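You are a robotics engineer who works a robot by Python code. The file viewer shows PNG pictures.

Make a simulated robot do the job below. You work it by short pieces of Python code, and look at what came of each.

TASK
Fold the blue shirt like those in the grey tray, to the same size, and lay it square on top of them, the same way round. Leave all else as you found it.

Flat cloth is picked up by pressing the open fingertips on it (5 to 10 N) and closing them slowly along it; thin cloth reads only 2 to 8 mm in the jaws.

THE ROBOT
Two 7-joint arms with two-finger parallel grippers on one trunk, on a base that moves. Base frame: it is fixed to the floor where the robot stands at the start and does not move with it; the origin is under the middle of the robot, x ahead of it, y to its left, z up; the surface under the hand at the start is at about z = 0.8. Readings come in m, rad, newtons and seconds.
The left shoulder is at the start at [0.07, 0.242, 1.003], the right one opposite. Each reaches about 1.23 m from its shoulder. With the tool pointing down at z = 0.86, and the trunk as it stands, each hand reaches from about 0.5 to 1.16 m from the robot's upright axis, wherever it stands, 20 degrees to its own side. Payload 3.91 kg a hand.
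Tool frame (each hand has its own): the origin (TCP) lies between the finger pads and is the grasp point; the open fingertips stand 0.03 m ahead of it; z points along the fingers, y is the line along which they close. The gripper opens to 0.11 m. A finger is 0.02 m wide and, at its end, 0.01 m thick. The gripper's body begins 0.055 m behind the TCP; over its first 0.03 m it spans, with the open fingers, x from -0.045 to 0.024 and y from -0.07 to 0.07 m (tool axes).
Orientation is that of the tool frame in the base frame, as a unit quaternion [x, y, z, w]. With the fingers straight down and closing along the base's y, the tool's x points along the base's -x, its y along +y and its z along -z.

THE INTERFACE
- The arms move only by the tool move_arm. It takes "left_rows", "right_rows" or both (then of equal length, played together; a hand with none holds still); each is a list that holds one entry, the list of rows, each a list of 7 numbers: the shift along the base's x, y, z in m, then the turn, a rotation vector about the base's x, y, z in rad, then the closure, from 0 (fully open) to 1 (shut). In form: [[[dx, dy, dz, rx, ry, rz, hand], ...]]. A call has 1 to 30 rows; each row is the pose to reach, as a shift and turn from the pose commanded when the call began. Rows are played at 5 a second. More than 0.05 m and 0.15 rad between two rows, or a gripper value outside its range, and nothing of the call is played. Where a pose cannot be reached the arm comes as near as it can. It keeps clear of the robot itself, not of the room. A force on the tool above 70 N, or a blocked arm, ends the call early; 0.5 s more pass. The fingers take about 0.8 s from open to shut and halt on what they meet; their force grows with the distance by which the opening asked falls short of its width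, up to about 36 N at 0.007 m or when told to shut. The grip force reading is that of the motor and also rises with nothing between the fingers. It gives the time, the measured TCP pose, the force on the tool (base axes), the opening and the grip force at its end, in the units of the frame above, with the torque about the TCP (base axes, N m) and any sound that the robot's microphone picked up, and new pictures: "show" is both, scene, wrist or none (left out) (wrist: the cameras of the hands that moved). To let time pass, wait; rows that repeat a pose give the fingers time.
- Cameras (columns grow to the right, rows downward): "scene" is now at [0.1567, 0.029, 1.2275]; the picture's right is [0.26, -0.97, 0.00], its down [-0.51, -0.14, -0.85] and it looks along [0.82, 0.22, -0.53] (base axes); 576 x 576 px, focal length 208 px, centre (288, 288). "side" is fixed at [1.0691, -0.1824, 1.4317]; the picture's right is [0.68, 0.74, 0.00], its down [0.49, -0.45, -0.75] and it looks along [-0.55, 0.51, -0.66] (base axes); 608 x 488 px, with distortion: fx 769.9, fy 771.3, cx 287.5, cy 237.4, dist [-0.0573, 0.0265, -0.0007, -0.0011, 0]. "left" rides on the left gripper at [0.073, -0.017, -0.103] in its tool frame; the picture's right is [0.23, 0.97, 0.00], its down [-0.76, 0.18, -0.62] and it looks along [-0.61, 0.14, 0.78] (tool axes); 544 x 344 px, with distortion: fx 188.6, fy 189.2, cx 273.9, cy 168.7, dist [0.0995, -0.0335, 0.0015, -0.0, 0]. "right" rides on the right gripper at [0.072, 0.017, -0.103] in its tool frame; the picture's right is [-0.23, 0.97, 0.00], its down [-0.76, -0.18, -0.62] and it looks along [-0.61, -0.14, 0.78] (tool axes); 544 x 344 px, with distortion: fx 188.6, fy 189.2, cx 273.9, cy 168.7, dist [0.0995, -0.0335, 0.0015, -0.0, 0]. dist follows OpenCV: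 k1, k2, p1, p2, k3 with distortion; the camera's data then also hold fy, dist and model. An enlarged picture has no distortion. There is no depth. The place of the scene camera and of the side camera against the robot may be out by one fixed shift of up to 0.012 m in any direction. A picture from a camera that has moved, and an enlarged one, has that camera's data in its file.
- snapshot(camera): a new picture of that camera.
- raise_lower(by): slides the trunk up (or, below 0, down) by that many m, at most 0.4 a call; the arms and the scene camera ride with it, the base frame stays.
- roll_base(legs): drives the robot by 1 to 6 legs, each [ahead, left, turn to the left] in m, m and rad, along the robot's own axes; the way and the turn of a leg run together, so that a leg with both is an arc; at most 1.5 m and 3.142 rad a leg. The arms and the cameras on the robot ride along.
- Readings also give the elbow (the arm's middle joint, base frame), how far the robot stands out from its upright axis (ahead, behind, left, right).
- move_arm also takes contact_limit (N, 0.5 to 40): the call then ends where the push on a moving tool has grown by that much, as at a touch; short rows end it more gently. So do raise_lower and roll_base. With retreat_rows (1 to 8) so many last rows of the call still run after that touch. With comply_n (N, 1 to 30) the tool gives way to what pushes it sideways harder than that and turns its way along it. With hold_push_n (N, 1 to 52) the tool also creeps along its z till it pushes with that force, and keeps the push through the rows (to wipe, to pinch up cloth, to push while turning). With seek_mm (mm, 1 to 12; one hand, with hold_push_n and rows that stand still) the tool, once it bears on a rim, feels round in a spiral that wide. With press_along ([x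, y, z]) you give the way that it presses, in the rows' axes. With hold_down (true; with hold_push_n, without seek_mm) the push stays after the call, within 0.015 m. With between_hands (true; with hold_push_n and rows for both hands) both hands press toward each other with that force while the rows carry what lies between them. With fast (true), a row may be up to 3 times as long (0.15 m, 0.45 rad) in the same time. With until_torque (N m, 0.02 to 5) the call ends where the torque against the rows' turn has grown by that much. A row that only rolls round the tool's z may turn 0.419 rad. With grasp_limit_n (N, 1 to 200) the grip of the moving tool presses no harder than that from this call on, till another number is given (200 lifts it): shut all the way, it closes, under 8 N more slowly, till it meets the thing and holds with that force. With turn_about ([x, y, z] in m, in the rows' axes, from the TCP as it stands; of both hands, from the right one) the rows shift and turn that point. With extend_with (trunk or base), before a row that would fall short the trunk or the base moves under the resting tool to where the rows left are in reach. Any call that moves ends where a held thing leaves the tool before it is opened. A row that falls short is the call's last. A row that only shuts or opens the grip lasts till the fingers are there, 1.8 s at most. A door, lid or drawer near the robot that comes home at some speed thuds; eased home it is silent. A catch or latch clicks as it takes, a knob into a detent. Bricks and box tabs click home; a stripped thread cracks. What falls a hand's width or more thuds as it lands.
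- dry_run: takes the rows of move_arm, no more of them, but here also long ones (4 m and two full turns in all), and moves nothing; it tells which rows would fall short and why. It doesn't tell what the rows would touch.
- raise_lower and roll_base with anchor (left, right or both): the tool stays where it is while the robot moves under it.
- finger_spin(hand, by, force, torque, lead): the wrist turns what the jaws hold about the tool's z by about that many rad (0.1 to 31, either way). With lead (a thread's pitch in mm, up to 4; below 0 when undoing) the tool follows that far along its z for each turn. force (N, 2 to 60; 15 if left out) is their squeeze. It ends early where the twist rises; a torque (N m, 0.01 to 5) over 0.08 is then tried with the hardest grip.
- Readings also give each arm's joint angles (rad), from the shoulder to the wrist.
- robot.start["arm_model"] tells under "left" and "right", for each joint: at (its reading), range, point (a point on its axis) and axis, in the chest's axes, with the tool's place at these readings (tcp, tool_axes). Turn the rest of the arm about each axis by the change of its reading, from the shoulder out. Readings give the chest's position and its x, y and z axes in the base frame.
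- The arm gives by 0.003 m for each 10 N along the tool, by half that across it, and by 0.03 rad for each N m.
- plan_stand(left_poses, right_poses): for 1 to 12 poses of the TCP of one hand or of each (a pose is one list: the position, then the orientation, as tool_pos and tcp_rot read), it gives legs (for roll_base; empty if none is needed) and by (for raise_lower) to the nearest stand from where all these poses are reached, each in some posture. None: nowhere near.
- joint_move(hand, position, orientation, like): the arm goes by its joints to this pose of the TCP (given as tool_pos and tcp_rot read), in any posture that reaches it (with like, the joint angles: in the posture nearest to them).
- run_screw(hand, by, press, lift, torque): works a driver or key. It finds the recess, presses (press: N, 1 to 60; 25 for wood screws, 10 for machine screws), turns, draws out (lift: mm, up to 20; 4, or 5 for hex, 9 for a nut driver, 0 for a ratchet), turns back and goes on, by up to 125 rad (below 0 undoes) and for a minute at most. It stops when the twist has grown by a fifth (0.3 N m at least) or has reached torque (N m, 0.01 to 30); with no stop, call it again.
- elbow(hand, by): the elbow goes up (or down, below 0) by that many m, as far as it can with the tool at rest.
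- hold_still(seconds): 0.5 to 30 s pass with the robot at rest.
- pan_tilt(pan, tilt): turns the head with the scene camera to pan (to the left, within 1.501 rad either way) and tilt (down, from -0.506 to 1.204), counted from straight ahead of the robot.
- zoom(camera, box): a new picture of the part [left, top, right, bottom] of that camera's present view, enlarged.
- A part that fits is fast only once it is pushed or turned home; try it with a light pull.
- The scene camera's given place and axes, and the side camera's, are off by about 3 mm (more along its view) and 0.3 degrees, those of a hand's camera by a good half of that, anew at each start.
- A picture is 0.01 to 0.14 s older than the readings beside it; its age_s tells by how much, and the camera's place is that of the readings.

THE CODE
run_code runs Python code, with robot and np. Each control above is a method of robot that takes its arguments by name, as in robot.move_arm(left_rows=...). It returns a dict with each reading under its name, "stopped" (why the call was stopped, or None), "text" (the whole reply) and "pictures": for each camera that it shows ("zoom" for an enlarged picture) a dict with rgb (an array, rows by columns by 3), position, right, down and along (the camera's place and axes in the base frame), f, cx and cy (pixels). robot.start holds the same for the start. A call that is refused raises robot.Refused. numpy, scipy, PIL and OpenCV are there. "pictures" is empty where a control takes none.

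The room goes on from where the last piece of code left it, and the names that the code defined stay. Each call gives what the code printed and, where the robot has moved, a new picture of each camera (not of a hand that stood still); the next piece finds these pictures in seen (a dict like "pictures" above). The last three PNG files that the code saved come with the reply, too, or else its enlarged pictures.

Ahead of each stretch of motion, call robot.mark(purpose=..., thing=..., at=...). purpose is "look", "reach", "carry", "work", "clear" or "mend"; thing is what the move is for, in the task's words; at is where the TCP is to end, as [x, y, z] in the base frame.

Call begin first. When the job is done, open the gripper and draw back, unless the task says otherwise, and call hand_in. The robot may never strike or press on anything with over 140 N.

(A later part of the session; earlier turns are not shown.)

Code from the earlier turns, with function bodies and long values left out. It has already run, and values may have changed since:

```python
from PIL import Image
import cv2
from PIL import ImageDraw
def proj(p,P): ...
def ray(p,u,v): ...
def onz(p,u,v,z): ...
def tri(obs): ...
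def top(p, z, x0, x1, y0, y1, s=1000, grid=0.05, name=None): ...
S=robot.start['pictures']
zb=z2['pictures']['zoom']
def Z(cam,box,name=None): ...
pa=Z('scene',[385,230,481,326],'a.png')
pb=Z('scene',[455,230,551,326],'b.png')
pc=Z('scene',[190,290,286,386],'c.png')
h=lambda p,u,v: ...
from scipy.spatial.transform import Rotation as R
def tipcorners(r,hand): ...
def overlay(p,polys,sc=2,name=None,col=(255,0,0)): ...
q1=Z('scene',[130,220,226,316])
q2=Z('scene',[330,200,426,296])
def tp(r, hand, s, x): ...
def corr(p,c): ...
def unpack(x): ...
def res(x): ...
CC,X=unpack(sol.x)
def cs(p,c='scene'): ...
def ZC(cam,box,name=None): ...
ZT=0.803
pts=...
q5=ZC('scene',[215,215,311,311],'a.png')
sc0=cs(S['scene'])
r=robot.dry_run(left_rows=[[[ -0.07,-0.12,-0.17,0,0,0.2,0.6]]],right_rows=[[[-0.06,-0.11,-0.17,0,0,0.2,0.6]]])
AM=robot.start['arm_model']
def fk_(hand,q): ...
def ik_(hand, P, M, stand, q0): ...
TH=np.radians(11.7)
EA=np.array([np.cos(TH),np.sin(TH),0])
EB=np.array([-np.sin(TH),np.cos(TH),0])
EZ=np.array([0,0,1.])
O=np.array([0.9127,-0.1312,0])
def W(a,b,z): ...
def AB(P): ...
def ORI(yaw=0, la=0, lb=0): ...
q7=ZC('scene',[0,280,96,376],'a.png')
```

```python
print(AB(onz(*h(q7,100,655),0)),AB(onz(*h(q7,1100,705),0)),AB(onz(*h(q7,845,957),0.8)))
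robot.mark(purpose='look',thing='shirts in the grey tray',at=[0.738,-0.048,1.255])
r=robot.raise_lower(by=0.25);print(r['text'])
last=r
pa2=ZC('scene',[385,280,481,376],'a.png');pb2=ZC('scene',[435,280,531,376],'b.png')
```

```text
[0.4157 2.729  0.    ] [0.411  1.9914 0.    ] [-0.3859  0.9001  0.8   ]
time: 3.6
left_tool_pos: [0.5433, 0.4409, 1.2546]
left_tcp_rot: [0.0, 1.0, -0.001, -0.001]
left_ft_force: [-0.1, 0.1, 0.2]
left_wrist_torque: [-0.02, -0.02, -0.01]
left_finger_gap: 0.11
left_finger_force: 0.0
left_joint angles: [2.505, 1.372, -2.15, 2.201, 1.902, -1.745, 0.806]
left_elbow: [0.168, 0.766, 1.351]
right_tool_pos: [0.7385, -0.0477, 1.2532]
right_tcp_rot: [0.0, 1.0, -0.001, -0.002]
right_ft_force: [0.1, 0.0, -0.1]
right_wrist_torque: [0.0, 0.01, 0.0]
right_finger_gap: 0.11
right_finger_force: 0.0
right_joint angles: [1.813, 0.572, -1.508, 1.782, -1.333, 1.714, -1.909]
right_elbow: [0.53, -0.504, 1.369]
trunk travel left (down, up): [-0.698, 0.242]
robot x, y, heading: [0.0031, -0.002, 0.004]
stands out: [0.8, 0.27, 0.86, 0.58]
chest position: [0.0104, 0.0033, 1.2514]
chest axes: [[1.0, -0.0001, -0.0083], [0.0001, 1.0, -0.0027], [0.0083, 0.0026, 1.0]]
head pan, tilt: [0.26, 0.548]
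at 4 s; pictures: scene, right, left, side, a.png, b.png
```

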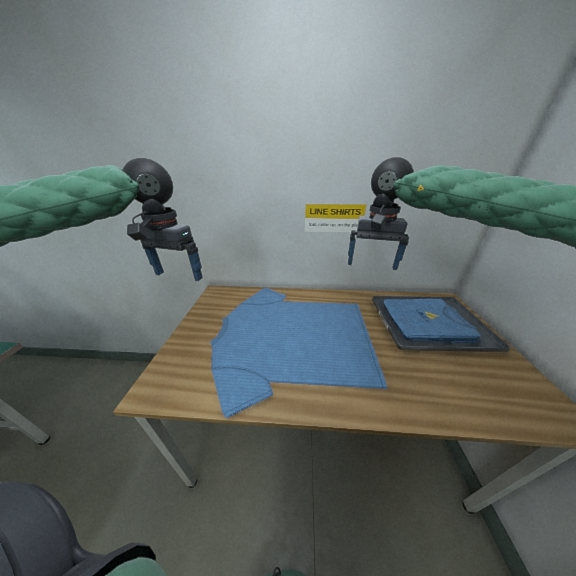

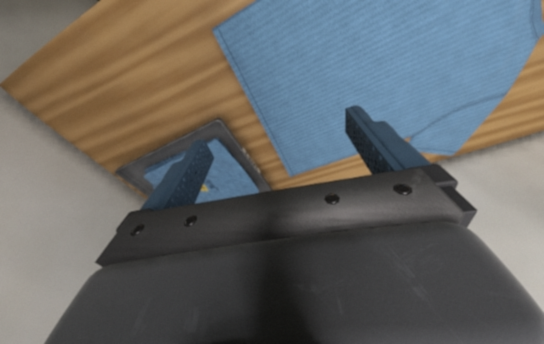

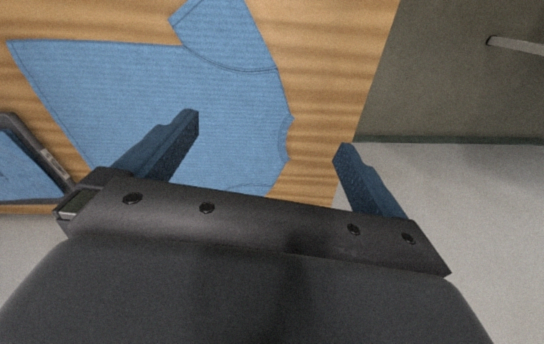

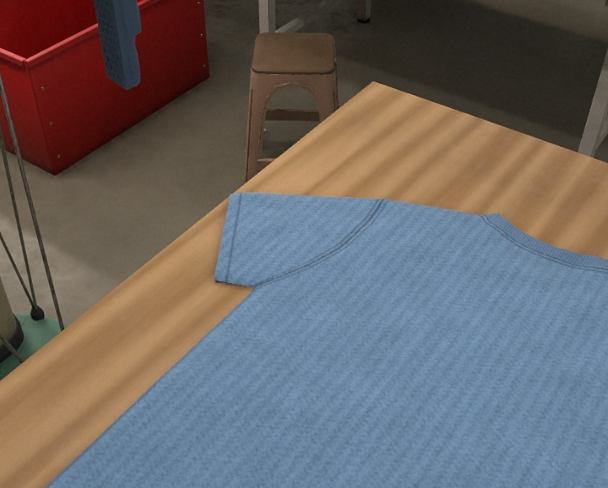

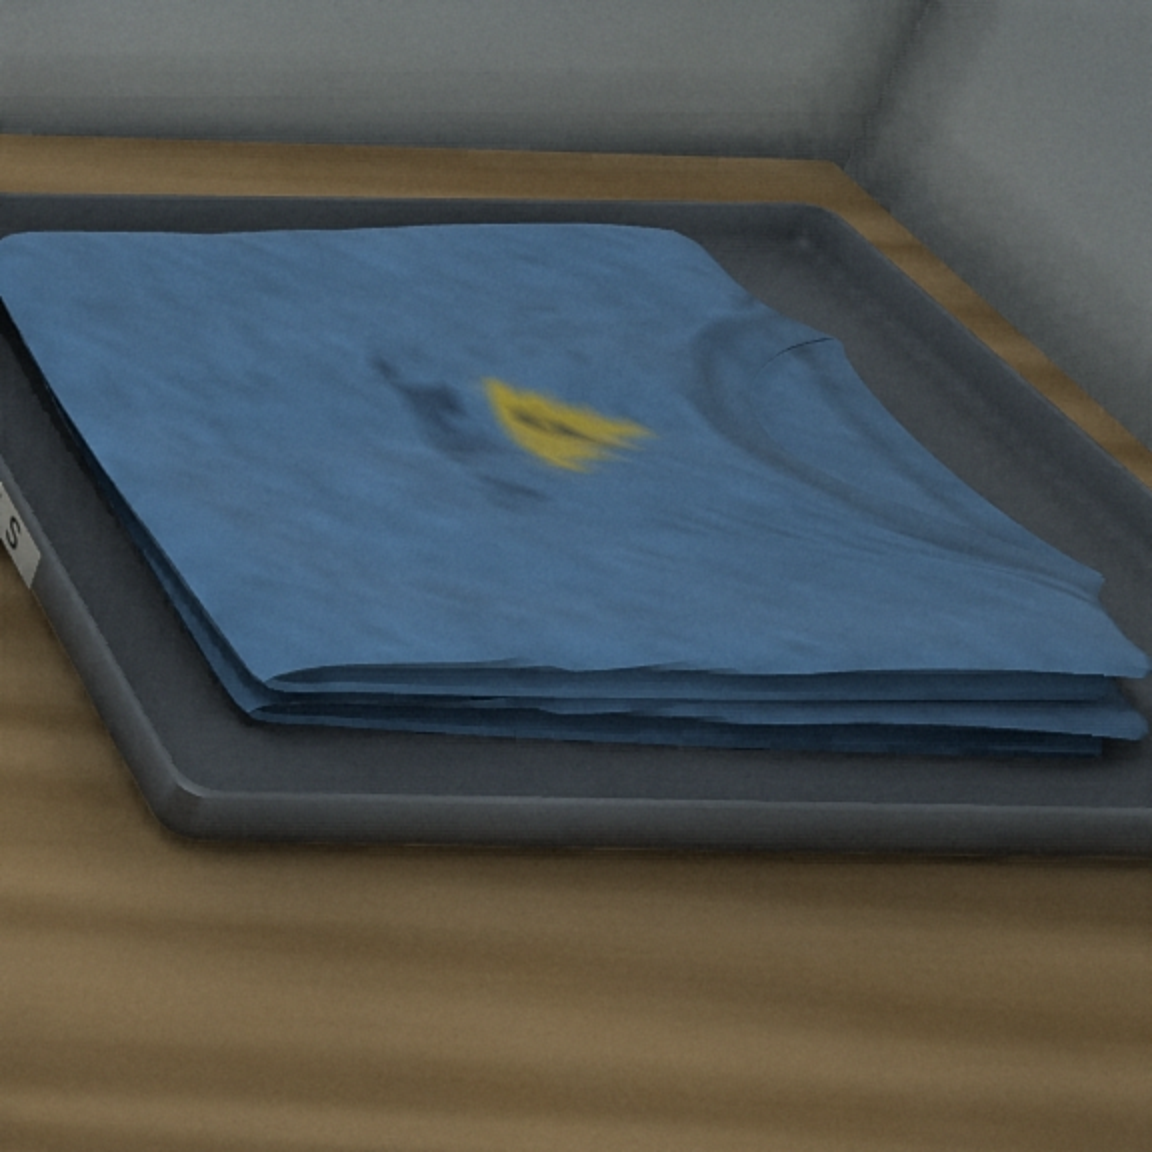

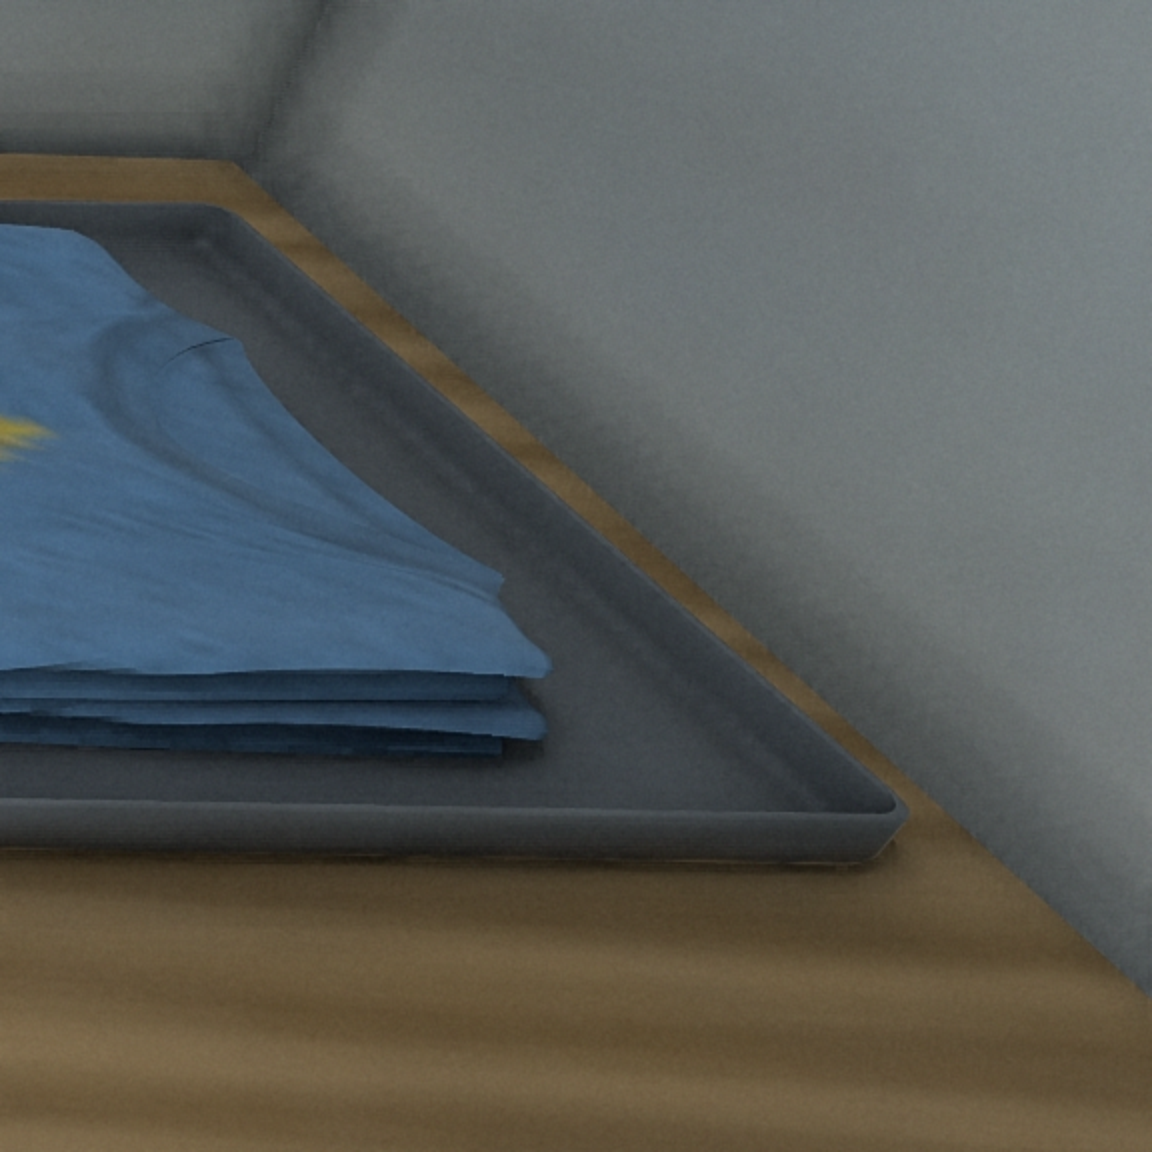

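```python
A1,B1=cs(pa),cs(pb)
for k,o in {'fold_near':[h(A1,507,688),h(pa2,266,684)],'fold_near_low':[h(A1,487,735),h(pa2,250,714)],'sh_near':[h(B1,707,668),h(pb2,552,666)],'col_near':[h(B1,623,606),h(pb2,503,577)],'col_far':[h(B1,277,410),h(pb2,243,341)],
 'logo':[h(A1,722,429),h(pa2,483,379)],'logo2':[h(A1,928,474),h(pa2,660,433)],'hem_low':[h(B1,646,778),h(pb2,502,753)],'tray':[h(B1,1140,800),h(pb2,903,808)],'tablecorner':[h(B1,228,288),h(pb2,233,161)]}.items():
    X,e=tri(o);print(k,AB(X),e)
def topab(p,z,a0,a1,b0,b1,s=1000,grid=0.05,name=None,polys=()):
    as_=np.arange(a1,a0,-1/s); bs=np.arange(b1,b0,-1/s)
    A,B=np.meshgrid(as_,bs,indexing='ij')
    P=O+A[...,None]*EA+B[...,None]*EB+z*EZ
    uv=proj(p,P).astype(np.float32)
    I=Image.fromarray(cv2.remap(p['rgb'],uv[...,0],uv[...,1],cv2.INTER_CUBIC))
    d=ImageDraw.Draw(I,'RGBA')
    if grid:
        for x in np.arange(np.ceil(a0/grid)*grid,a1,grid):
            r=(a1-x)*s; d.line([(0,r),(I.width,r)],fill=(255,255,255,50)); d.text((2,r),f'{x:.2f}',fill=(255,255,0))
        for y in np.arange(np.ceil(b0/grid)*grid,b1,grid):
            c=(b1-y)*s; d.line([(c,0),(c,I.height)],fill=(255,255,255,50)); d.text((c+2,2),f'{y:.2f}',fill=(255,255,0))
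    for poly in polys: d.line([((b1-b)*s,(a1-a)*s) for a,b in poly],fill=(255,0,0,200))
    if name: I.save(name)
    return I
pp=ZC('scene',[370,260,510,400])
topab(pp,0.832,-0.12,0.38,-0.62,-0.05,s=2000,name='a.png')
ps=ZC('scene',[200,250,400,450])
topab(ps,0.803,-0.42,0.42,-0.1,0.8,s=1200,name='b.png')
```

```text
fold_near [-0.0247 -0.1473  0.8308] [array([-0.7, -0.2]), array([0.5, 0.2])]
fold_near_low [-0.02   -0.1497  0.811 ] [array([-1.5, -0.4]), array([1.2, 0.5])]
sh_near [-0.0021 -0.4637  0.835 ] [array([-1.7, -0.4]), array([1.3, 0.6])]
col_near [ 0.059  -0.4937  0.8228] [array([-1.6, -0.4]), array([1.2, 0.5])]
col_far [ 0.2034 -0.4829  0.8248] [array([-0.4, -0. ]), array([0.2, 0.1])]
logo [ 0.1493 -0.3037  0.8386] [array([-1.4, -0.3]), array([1. , 0.4])]
logo2 [ 0.1215 -0.3594  0.8358] [array([-0.4, -0. ]), array([0.2, 0.1])]
hem_low [-0.0124 -0.4553  0.8013] [array([-2.3, -0.7]), array([1.7, 0.8])]
tray [-0.0526 -0.5479  0.8235] [array([-0.9, -0.2]), array([0.6, 0.3])]
tablecorner [ 0.3881 -0.5983  0.7999] [array([-1.1, -0.2]), array([0.8, 0.2])]
at 4 s; pictures: a.png, b.png
```

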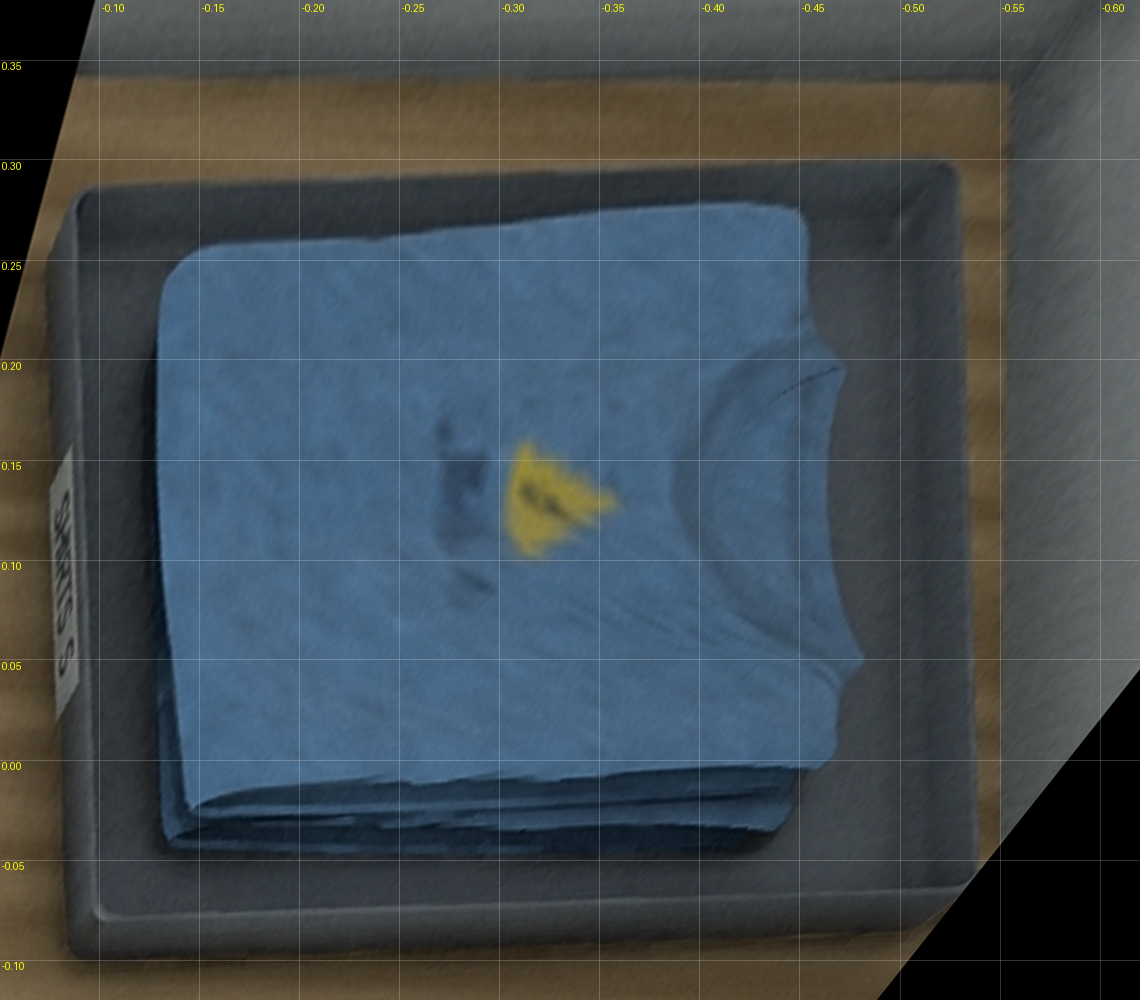

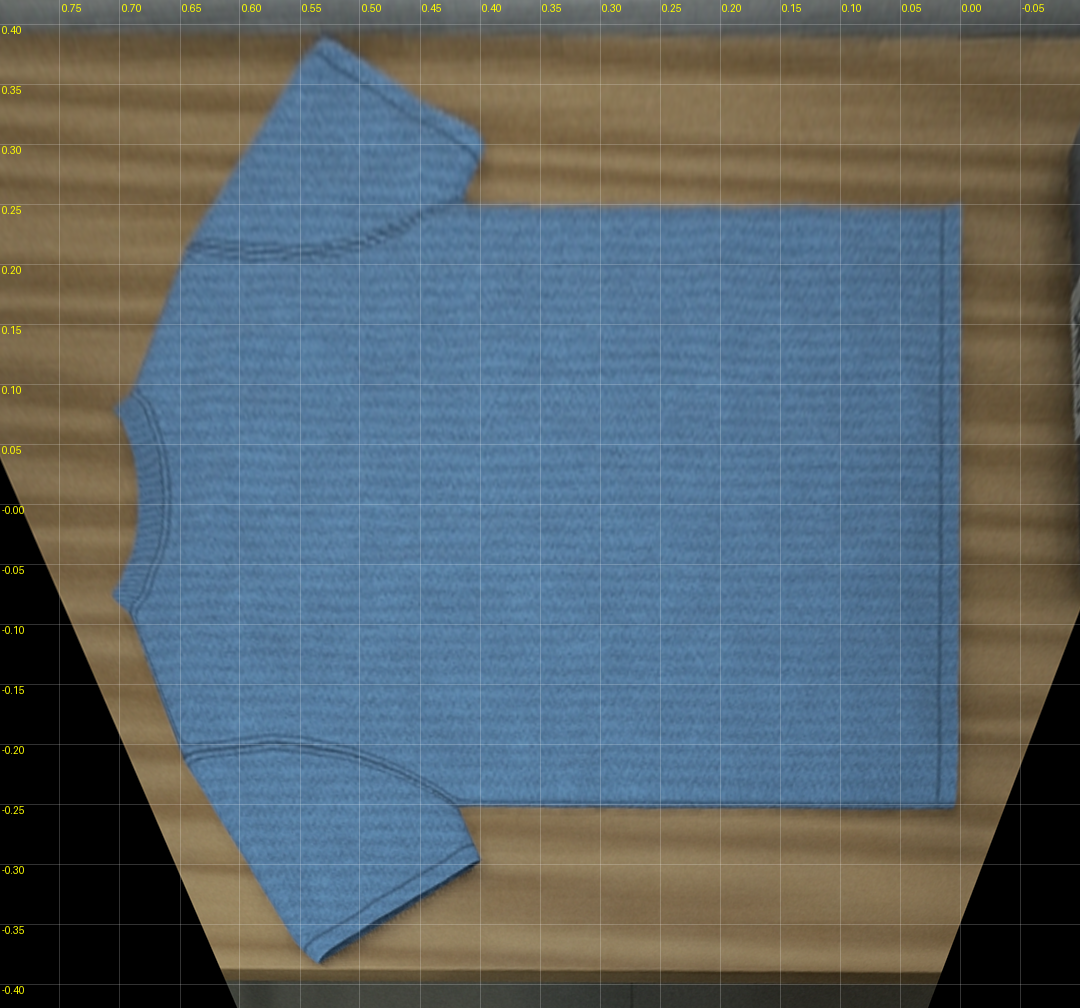

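```python
from scipy.interpolate import CubicSpline, PchipInterpolator
def pose(hand,r=None):
    r=r or last
    return np.array(r[hand+'_tool_pos']),R.from_quat(r[hand+'_tcp_rot']).as_matrix()
def clo(g): return float(np.clip(1-g/0.11,0,1))
GR={'left':0.0,'right':0.0}
def torows(hand,seq):
    P0,M0=pose(hand)
    return [[*map(float,P-P0),*map(float,R.from_matrix(M@M0.T).as_rotvec()),float(c)] for P,M,c in seq]
def path(hand,way,n,ease=True,start=None):
    # way: list of (t in 0..1, P, M, closure); smooth through them from the present pose
    P0,M0,c0=start if start else (*pose(hand),GR[hand])
    ts=[0]+[w[0] for w in way]
    V=[np.r_[P0,0,0,0,c0]]+[np.r_[w[1],R.from_matrix(w[2]@M0.T).as_rotvec(),w[3]] for w in way]
    f=PchipInterpolator(ts,np.array(V)) if len(ts)>2 else (lambda t:V[0]+(V[1]-V[0])*t)
    s=np.arange(1,n+1)/n
    if ease: s=0.45*s+0.55*(0.5-0.5*np.cos(np.pi*s))
    out=[]
    for t in s:
        v=f(min(t,1.0));out.append((v[:3],R.from_rotvec(v[3:6]).as_matrix()@M0,float(np.clip(v[6],0,1))))
    return out
def show(r):
    for hd in('left','right'):
        print(hd,'ab',AB(r[hd+'_tool_pos']),'F',r[hd+'_ft_force'],'gap',r[hd+'_finger_gap'],'gf',r[hd+'_finger_force'],'elbow',AB(r[hd+'_elbow']).round(2),'q',np.round(r[hd+'_joint angles'],2))
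    print('t',r['time'],'stopped',r['stopped'],'chest',r['chest position'])
    extra=[l for l in r['text'].split('\n') if not any(l.startswith(k) for k in('time','left_','right_','trunk','robot x','stands','chest','head'))]
    if extra: print(extra)
def mv(L=None,Rr=None,dry=False,**kw):
    global last
    a={}
    if L is not None:a['left_rows']=[torows('left',L)]
    if Rr is not None:a['right_rows']=[torows('right',Rr)]
    if dry:
        for k,v in a.items():
            v=np.array([[0]*7]+v[0]);print(k,'max step',np.linalg.norm(np.diff(v[:,:3],axis=0),axis=1).max().round(3),np.linalg.norm(np.diff(v[:,3:6],axis=0),axis=1).max().round(3))
        print(robot.dry_run(**a)['text']);return
    last=robot.move_arm(**a,**kw)
    if L is not None:GR['left']=L[-1][2]
    if Rr is not None:GR['right']=Rr[-1][2]
    show(last);return last
def stand_now():
    x,y,hd=last['robot x, y, heading'];c=last['chest position'];return (c[0],c[1],hd,c[2])
def sim(hand,seq,stand=None,q=None,every=1):
    stand=stand or stand_now();q=last[hand+'_joint angles'] if q is None else q
    for i,(P,M,c) in enumerate(seq):
        q,e,pts_=ik_(hand,P,M,stand,q)
        if i%every==every-1 or i==len(seq)-1: print(hand,AB(P).round(3),'err',round(e,4),'q',q.round(2),'elbow',AB(pts_[3]).round(2))
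    return q
M90=ORI(-90)
gL,gR=0.05,0.045
PL=W(-0.352+gL/2,0.533,0.842);PR=W(-0.240+gR/2,0.026,0.842)
L1=path('left',[(0.75,PL+[0.005,0.01,0.08],M90,clo(gL)),(1,PL,M90,clo(gL))],18)
R1=path('right',[(0.75,PR+[0.003,0.01,0.08],M90,clo(gR)),(1,PR,M90,clo(gR))],18)
mv(L1,R1,dry=True)
qL=sim('left',L1,every=6);qR=sim('right',R1,every=6)
sim('left',[(W(-0.14-0.16*np.cos(t),0.533,0.84+0.13*np.sin(t)),ORI(-90,la=35*t/np.pi),1) for t in np.linspace(0,np.pi,7)],q=qL,every=2)
sim('right',[(W(-0.14-0.055*np.cos(t),0.026,0.84+0.05*np.sin(t)),ORI(-90,la=35*t/np.pi),1) for t in np.linspace(0,np.pi,7)],q=qR,every=2)
```

```text
left_rows max step 0.033 0.155
right_rows max step 0.032 0.155
every row is in reach
left [-0.284  0.587  1.111] err 0.0 q [ 2.3   1.36 -2.25  2.35  1.7  -1.5   0.14] elbow [-0.52  1.02  1.33]
left [-0.318  0.544  0.936] err 0.0 q [ 2.01  1.22 -2.4   2.4   1.37 -1.18 -0.21] elbow [-0.45  0.99  1.32]
left [-0.327  0.533  0.842] err 0.0001 q [ 1.83  1.12 -2.44  2.34  1.19 -1.04 -0.1 ] elbow [-0.4   0.95  1.29]
right [-0.184  0.076  1.111] err 0.0 q [ 1.7   0.68 -1.65  1.91 -1.47  1.55 -1.12] elbow [-0.48 -0.33  1.31]
right [-0.211  0.037  0.936] err 0.0 q [ 1.53  0.75 -1.78  1.95 -1.68  1.37 -0.56] elbow [-0.5  -0.36  1.23]
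right [-0.217  0.026  0.842] err 0.0001 q [ 1.43  0.75 -1.83  1.9  -1.79  1.27 -0.57] elbow [-0.5  -0.35  1.19]
left [-0.279  0.533  0.905] err 0.0 q [ 1.95  1.11 -2.39  2.26  1.5  -1.12 -0.3 ] elbow [-0.41  0.95  1.33]
left [-0.14   0.533  0.97 ] err 0.0002 q [ 1.96  0.97 -2.3   1.88  1.94 -1.31 -0.66] elbow [-0.36  0.9   1.36]
left [-0.001  0.533  0.905] err 0.0 q [ 1.74  0.73 -2.25  1.35  2.17 -1.47 -0.97] elbow [-0.27  0.79  1.31]
left [0.02  0.533 0.84 ] err 0.0001 q [ 1.61  0.64 -2.24  1.15  2.24 -1.54 -1.08] elbow [-0.25  0.74  1.25]
right [-0.188  0.026  0.865] err 0.0 q [ 1.46  0.7  -1.81  1.8  -1.64  1.35 -0.66] elbow [-0.48 -0.34  1.2 ]
right [-0.14   0.026  0.89 ] err 0.0 q [ 1.48  0.59 -1.79  1.59 -1.43  1.52 -0.79] elbow [-0.44 -0.3   1.2 ]
right [-0.092  0.026  0.865] err 0.0 q [ 1.44  0.45 -1.8   1.3  -1.3   1.68 -0.94] elbow [-0.4  -0.24  1.18]
right [-0.085  0.026  0.84 ] err 0.0 q [ 1.4   0.4  -1.81  1.18 -1.26  1.75 -1.  ] elbow [-0.38 -0.21  1.16]
at 4 s; pictures: scene, side
```

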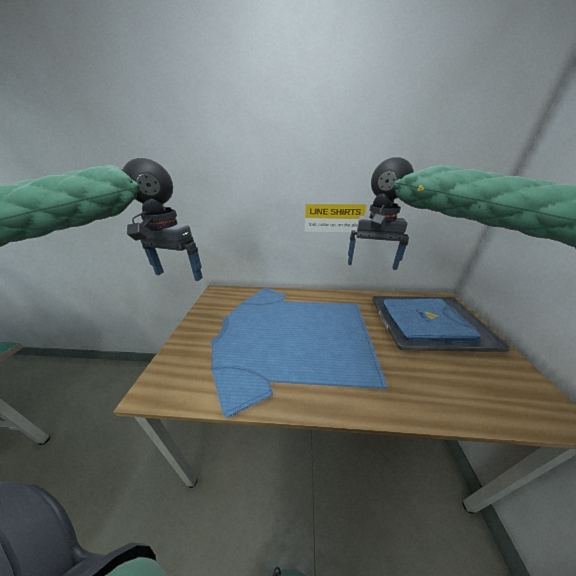

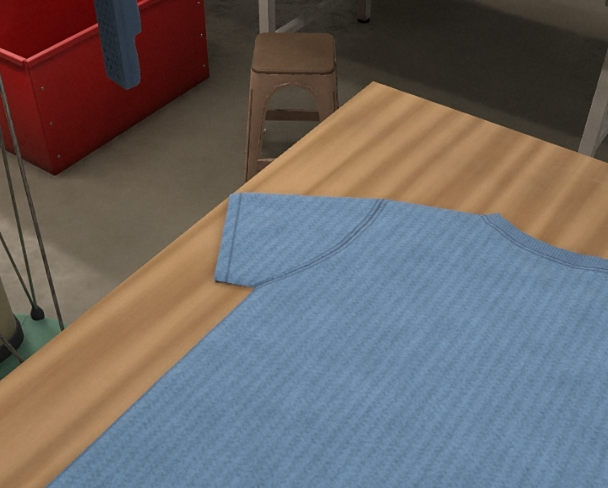

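```python
L1=path('left',[(0.8,PL+[0.004,0.006,0.055],M90,clo(gL)),(1,PL,M90,clo(gL))],20)
R1=path('right',[(0.8,PR+[0.003,0.006,0.055],M90,clo(gR)),(1,PR,M90,clo(gR))],20)
robot.mark(purpose='reach',thing='blue shirt: near sleeve and hem corner',at=list(map(float,PL)))
r=mv(L1,R1,show='none')
def boxat(cam,P,half):
    p=robot.snapshot(camera=cam)['pictures'][cam]
    u,v=proj(cs(p,cam),P);H,Wd=p['rgb'].shape[:2]
    hx=half;hy=half*H/Wd
    u=np.clip(u,hx,Wd-hx);v=np.clip(v,hy,H-hy)
    return [int(u-hx),int(v-hy),int(u+hx),int(v+hy)]
def look(cam,P,half,name=None): return ZC(cam,boxat(cam,P,half),name)
look('scene',PL-[0,0,.03],48,'a.png');look('scene',PR-[0,0,.03],48,'b.png');
```

```text
left ab [-0.3286  0.5323  0.8451] F [-0.2, -0.3, 0.3] gap 0.05 gf 0.0 elbow [-0.44  0.98  1.24] q [ 1.62  1.22 -2.17  2.37  1.16 -1.18 -0.14]
right ab [-0.2189  0.0253  0.8451] F [0.0, 0.0, -0.1] gap 0.045 gf 0.1 elbow [-0.51 -0.36  1.19] q [ 1.43  0.75 -1.82  1.92 -1.8   1.3  -0.56]
t 8.6 stopped None chest [0.0104, 0.0017, 1.2523]
["left joints allow a turn about the tool's z of: [2.793, -3.142]", "right joints allow a turn about the tool's z of: [3.665, -2.443]"]
at 9 s; pictures: scene, right, left, side, a.png, b.png
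```

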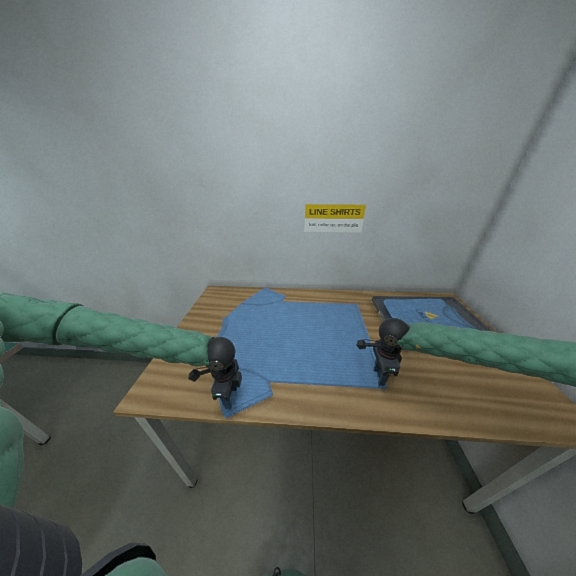

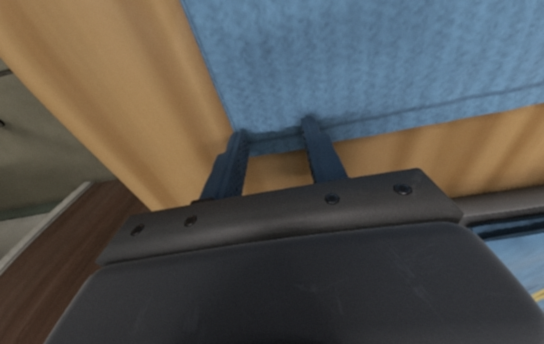

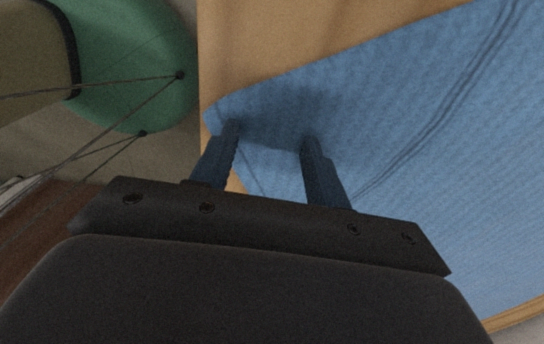

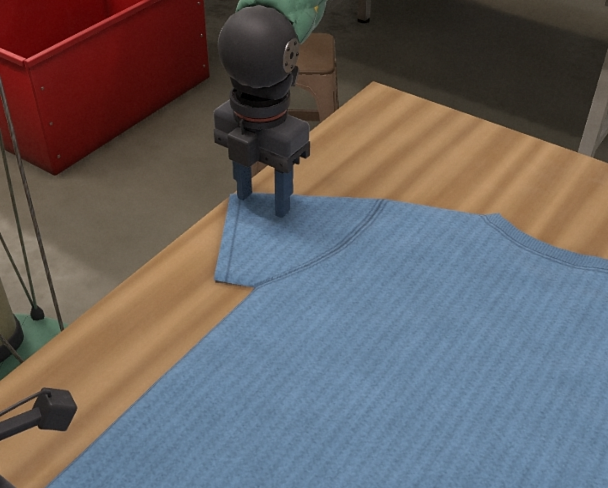

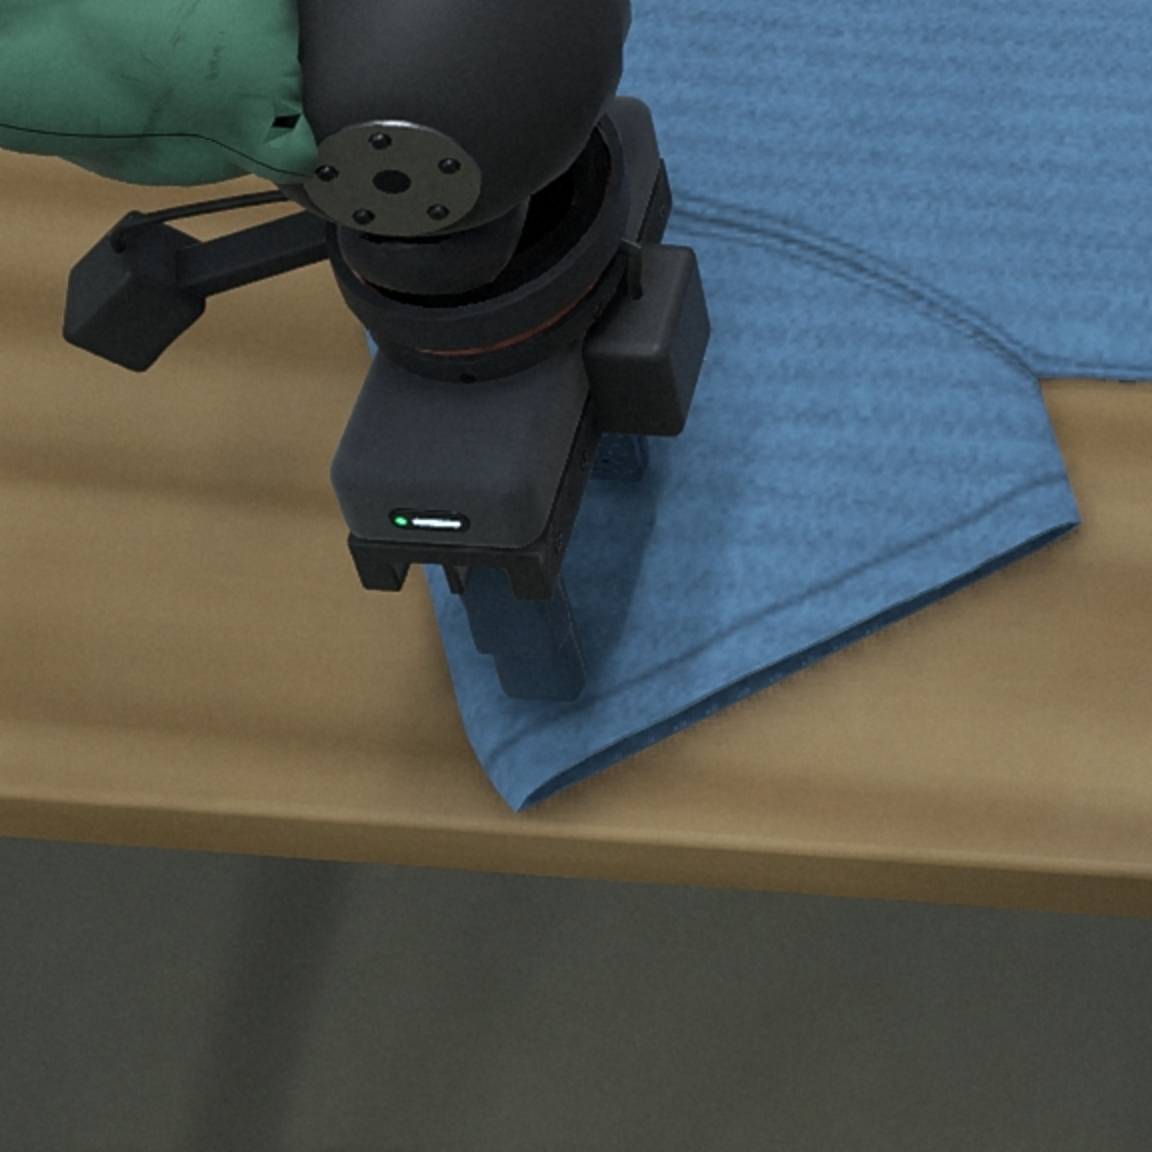

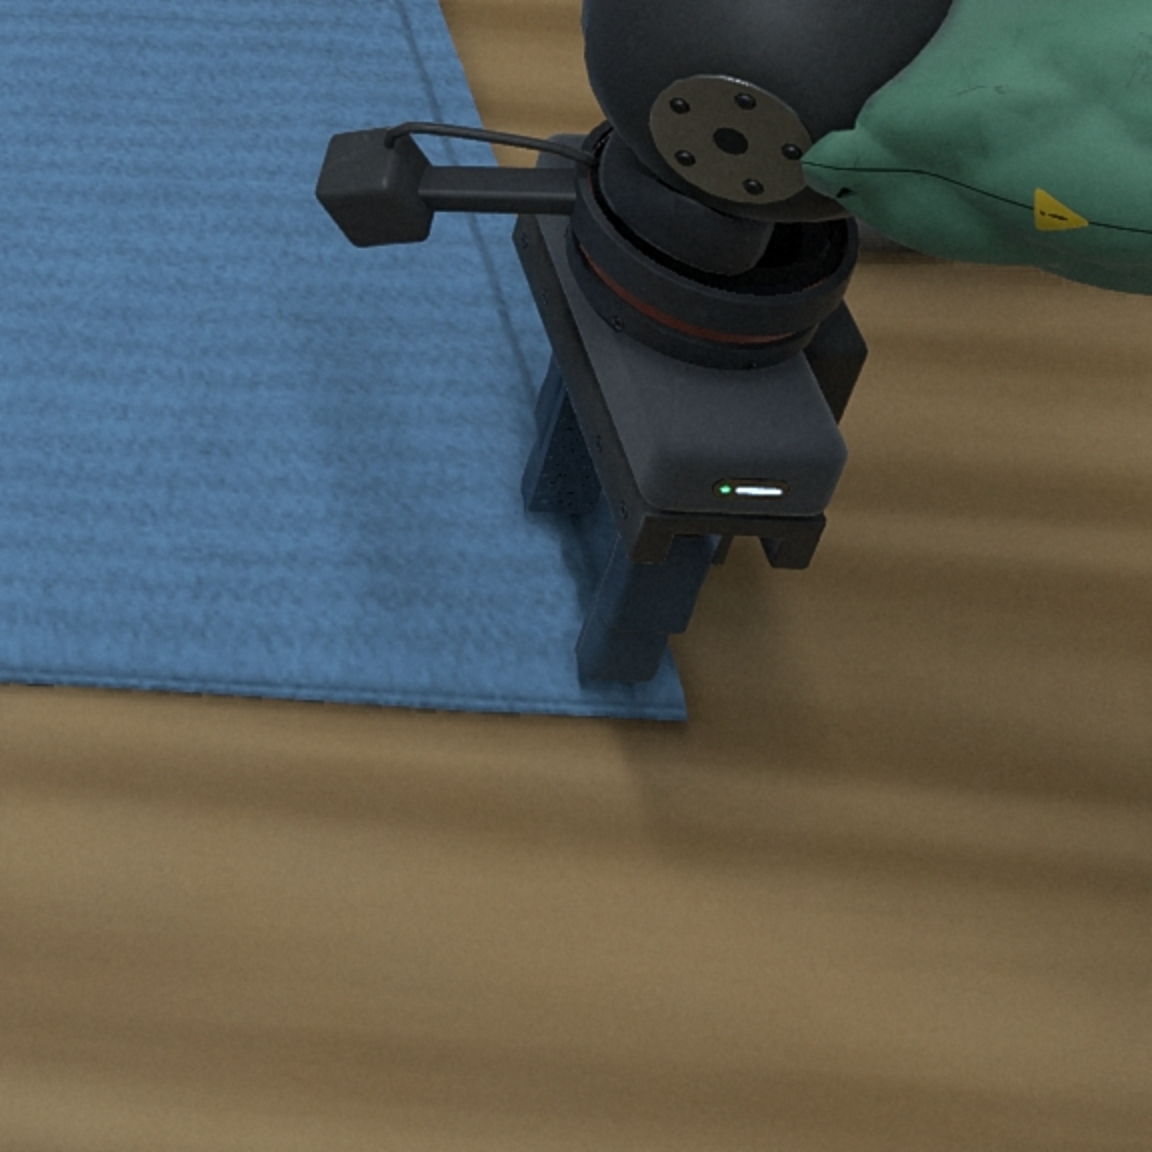

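```python
def still(hand,n,d=(0,0,0)):
    P,M=pose(hand);return [(P+np.array(d)*min(1,(i+1)/2),M,GR[hand]) for i in range(n)]
r=mv(still('left',5,(0,0,-0.006)),still('right',5,(0,0,-0.006)),hold_push_n=7,show='none')
print(r['text'])
```

```text
left ab [-0.3291  0.5321  0.8322] F [0.8, 2.4, 9.3] gap 0.0499 gf 0.0 elbow [-0.43  0.98  1.24] q [ 1.59  1.21 -2.17  2.35  1.13 -1.16 -0.13]
right ab [-0.219   0.0255  0.8324] F [-1.5, -0.4, 7.2] gap 0.0449 gf 0.1 elbow [-0.51 -0.36  1.18] q [ 1.42  0.75 -1.82  1.91 -1.82  1.28 -0.56]
t 9.9 stopped None chest [0.0091, 0.0016, 1.2527]
["left joints allow a turn about the tool's z of: [2.967, -3.142]", "right joints allow a turn about the tool's z of: [3.665, -2.443]"]
time: 9.9
left_tool_pos: [0.4825, 0.3231, 0.8322]
left_tcp_rot: [0.632, 0.775, 0.0, 0.004]
left_ft_force: [0.8, 2.4, 9.3]
left_mean force: [0.5, -0.24, 3.21]
left_wrist_torque: [0.11, 0.05, -0.03]
left_finger_gap: 0.0499
left_finger_force: 0.0
left_joint angles: [1.593, 1.21, -2.171, 2.353, 1.133, -1.159, -0.134]
left_elbow: [0.29, 0.738, 1.238]
right_tool_pos: [0.6931, -0.1506, 0.8324]
right_tcp_rot: [0.631, 0.776, 0.0, 0.004]
right_ft_force: [-1.5, -0.4, 7.2]
right_mean force: [0.07, -0.07, 4.06]
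right_wrist_torque: [0.03, -0.03, 0.05]
right_finger_gap: 0.0449
right_finger_force: 0.1
right_joint angles: [1.415, 0.747, -1.819, 1.913, -1.82, 1.281, -0.557]
right_elbow: [0.485, -0.584, 1.179]
left joints allow a turn about the tool's z of: [2.967, -3.142]
right joints allow a turn about the tool's z of: [3.665, -2.443]
trunk travel left (down, up): [-0.698, 0.242]
robot x, y, heading: [0.0031, -0.002, 0.004]
stands out: [0.75, 0.27, 0.83, 0.67]
chest position: [0.0091, 0.0016, 1.2527]
chest axes: [[1.0, -0.0001, -0.0072], [0.0001, 1.0, -0.0012], [0.0072, 0.0012, 1.0]]
head pan, tilt: [0.26, 0.548]
at 10 s; pictures: scene, right, left, side
```

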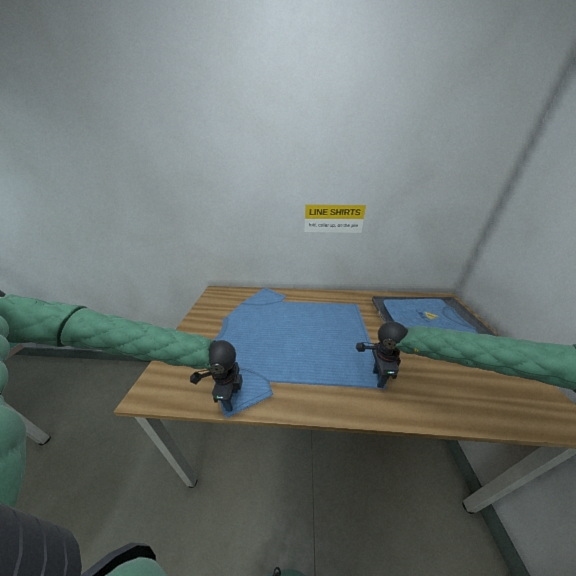

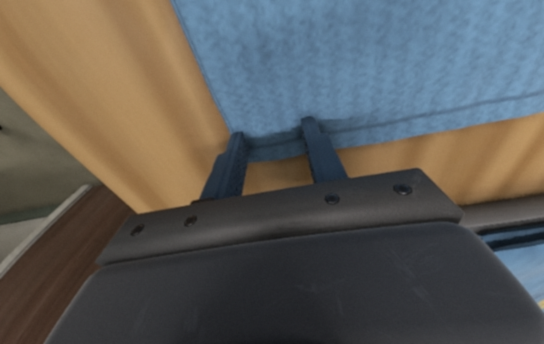

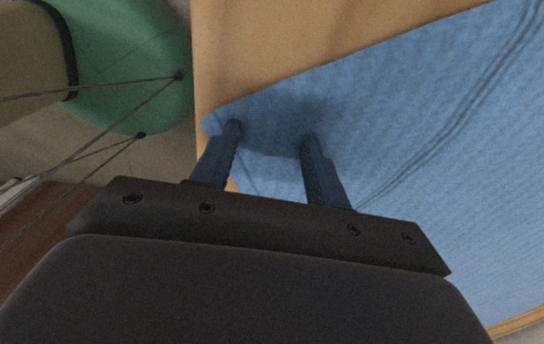

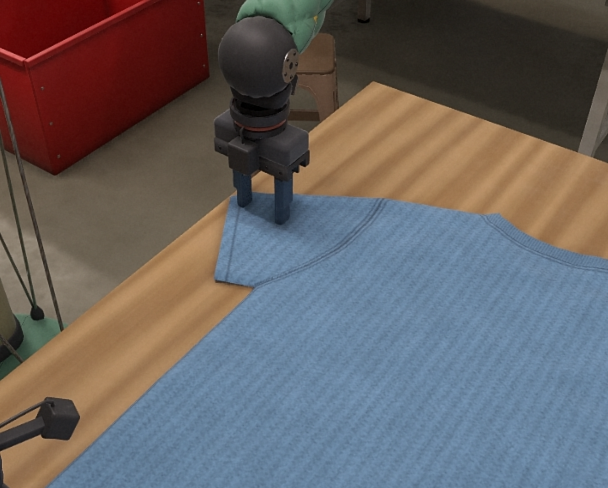

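```python
def pinch(hand,dirv,n=8,frac=1.0):
    P,M=pose(hand);g=last[hand+'_finger_gap'];out=[]
    for i in range(1,n+1):
        gi=g*(1-i/n)
        out.append((P+np.array(dirv)*frac*(g-max(gi,0.006))/2,M,clo(gi)))
    return out+[out[-1]]
robot.mark(purpose='work',thing='blue shirt: pinch near sleeve and hem corner',at=list(map(float,W(-0.307,0.532,0.832))))
r=mv(pinch('left',EA),pinch('right',EA),hold_push_n=7,show='none')
look('side',pose('left')[0]-[0,0,.02],100,'a.png');Z('left',[170,50,400,200],'b.png');Z('right',[170,50,400,200],'c.png');
```

```text
left ab [-0.3078  0.5324  0.8325] F [-1.8, -0.2, 4.8] gap 0.0026 gf 35.9 elbow [-0.43  0.97  1.24] q [ 1.6   1.2  -2.15  2.31  1.18 -1.16 -0.18]
right ab [-0.1996  0.0254  0.8325] F [-2.1, -0.1, 8.1] gap 0.0034 gf 35.6 elbow [-0.5  -0.35  1.18] q [ 1.41  0.73 -1.81  1.86 -1.8   1.28 -0.59]
t 12.7 stopped None chest [0.0089, 0.0016, 1.2524]
["left joints allow a turn about the tool's z of: [2.793, -3.142]", "right joints allow a turn about the tool's z of: [3.665, -2.443]"]
at 13 s; pictures: scene, right, left, side, a.png, b.png, c.png
```

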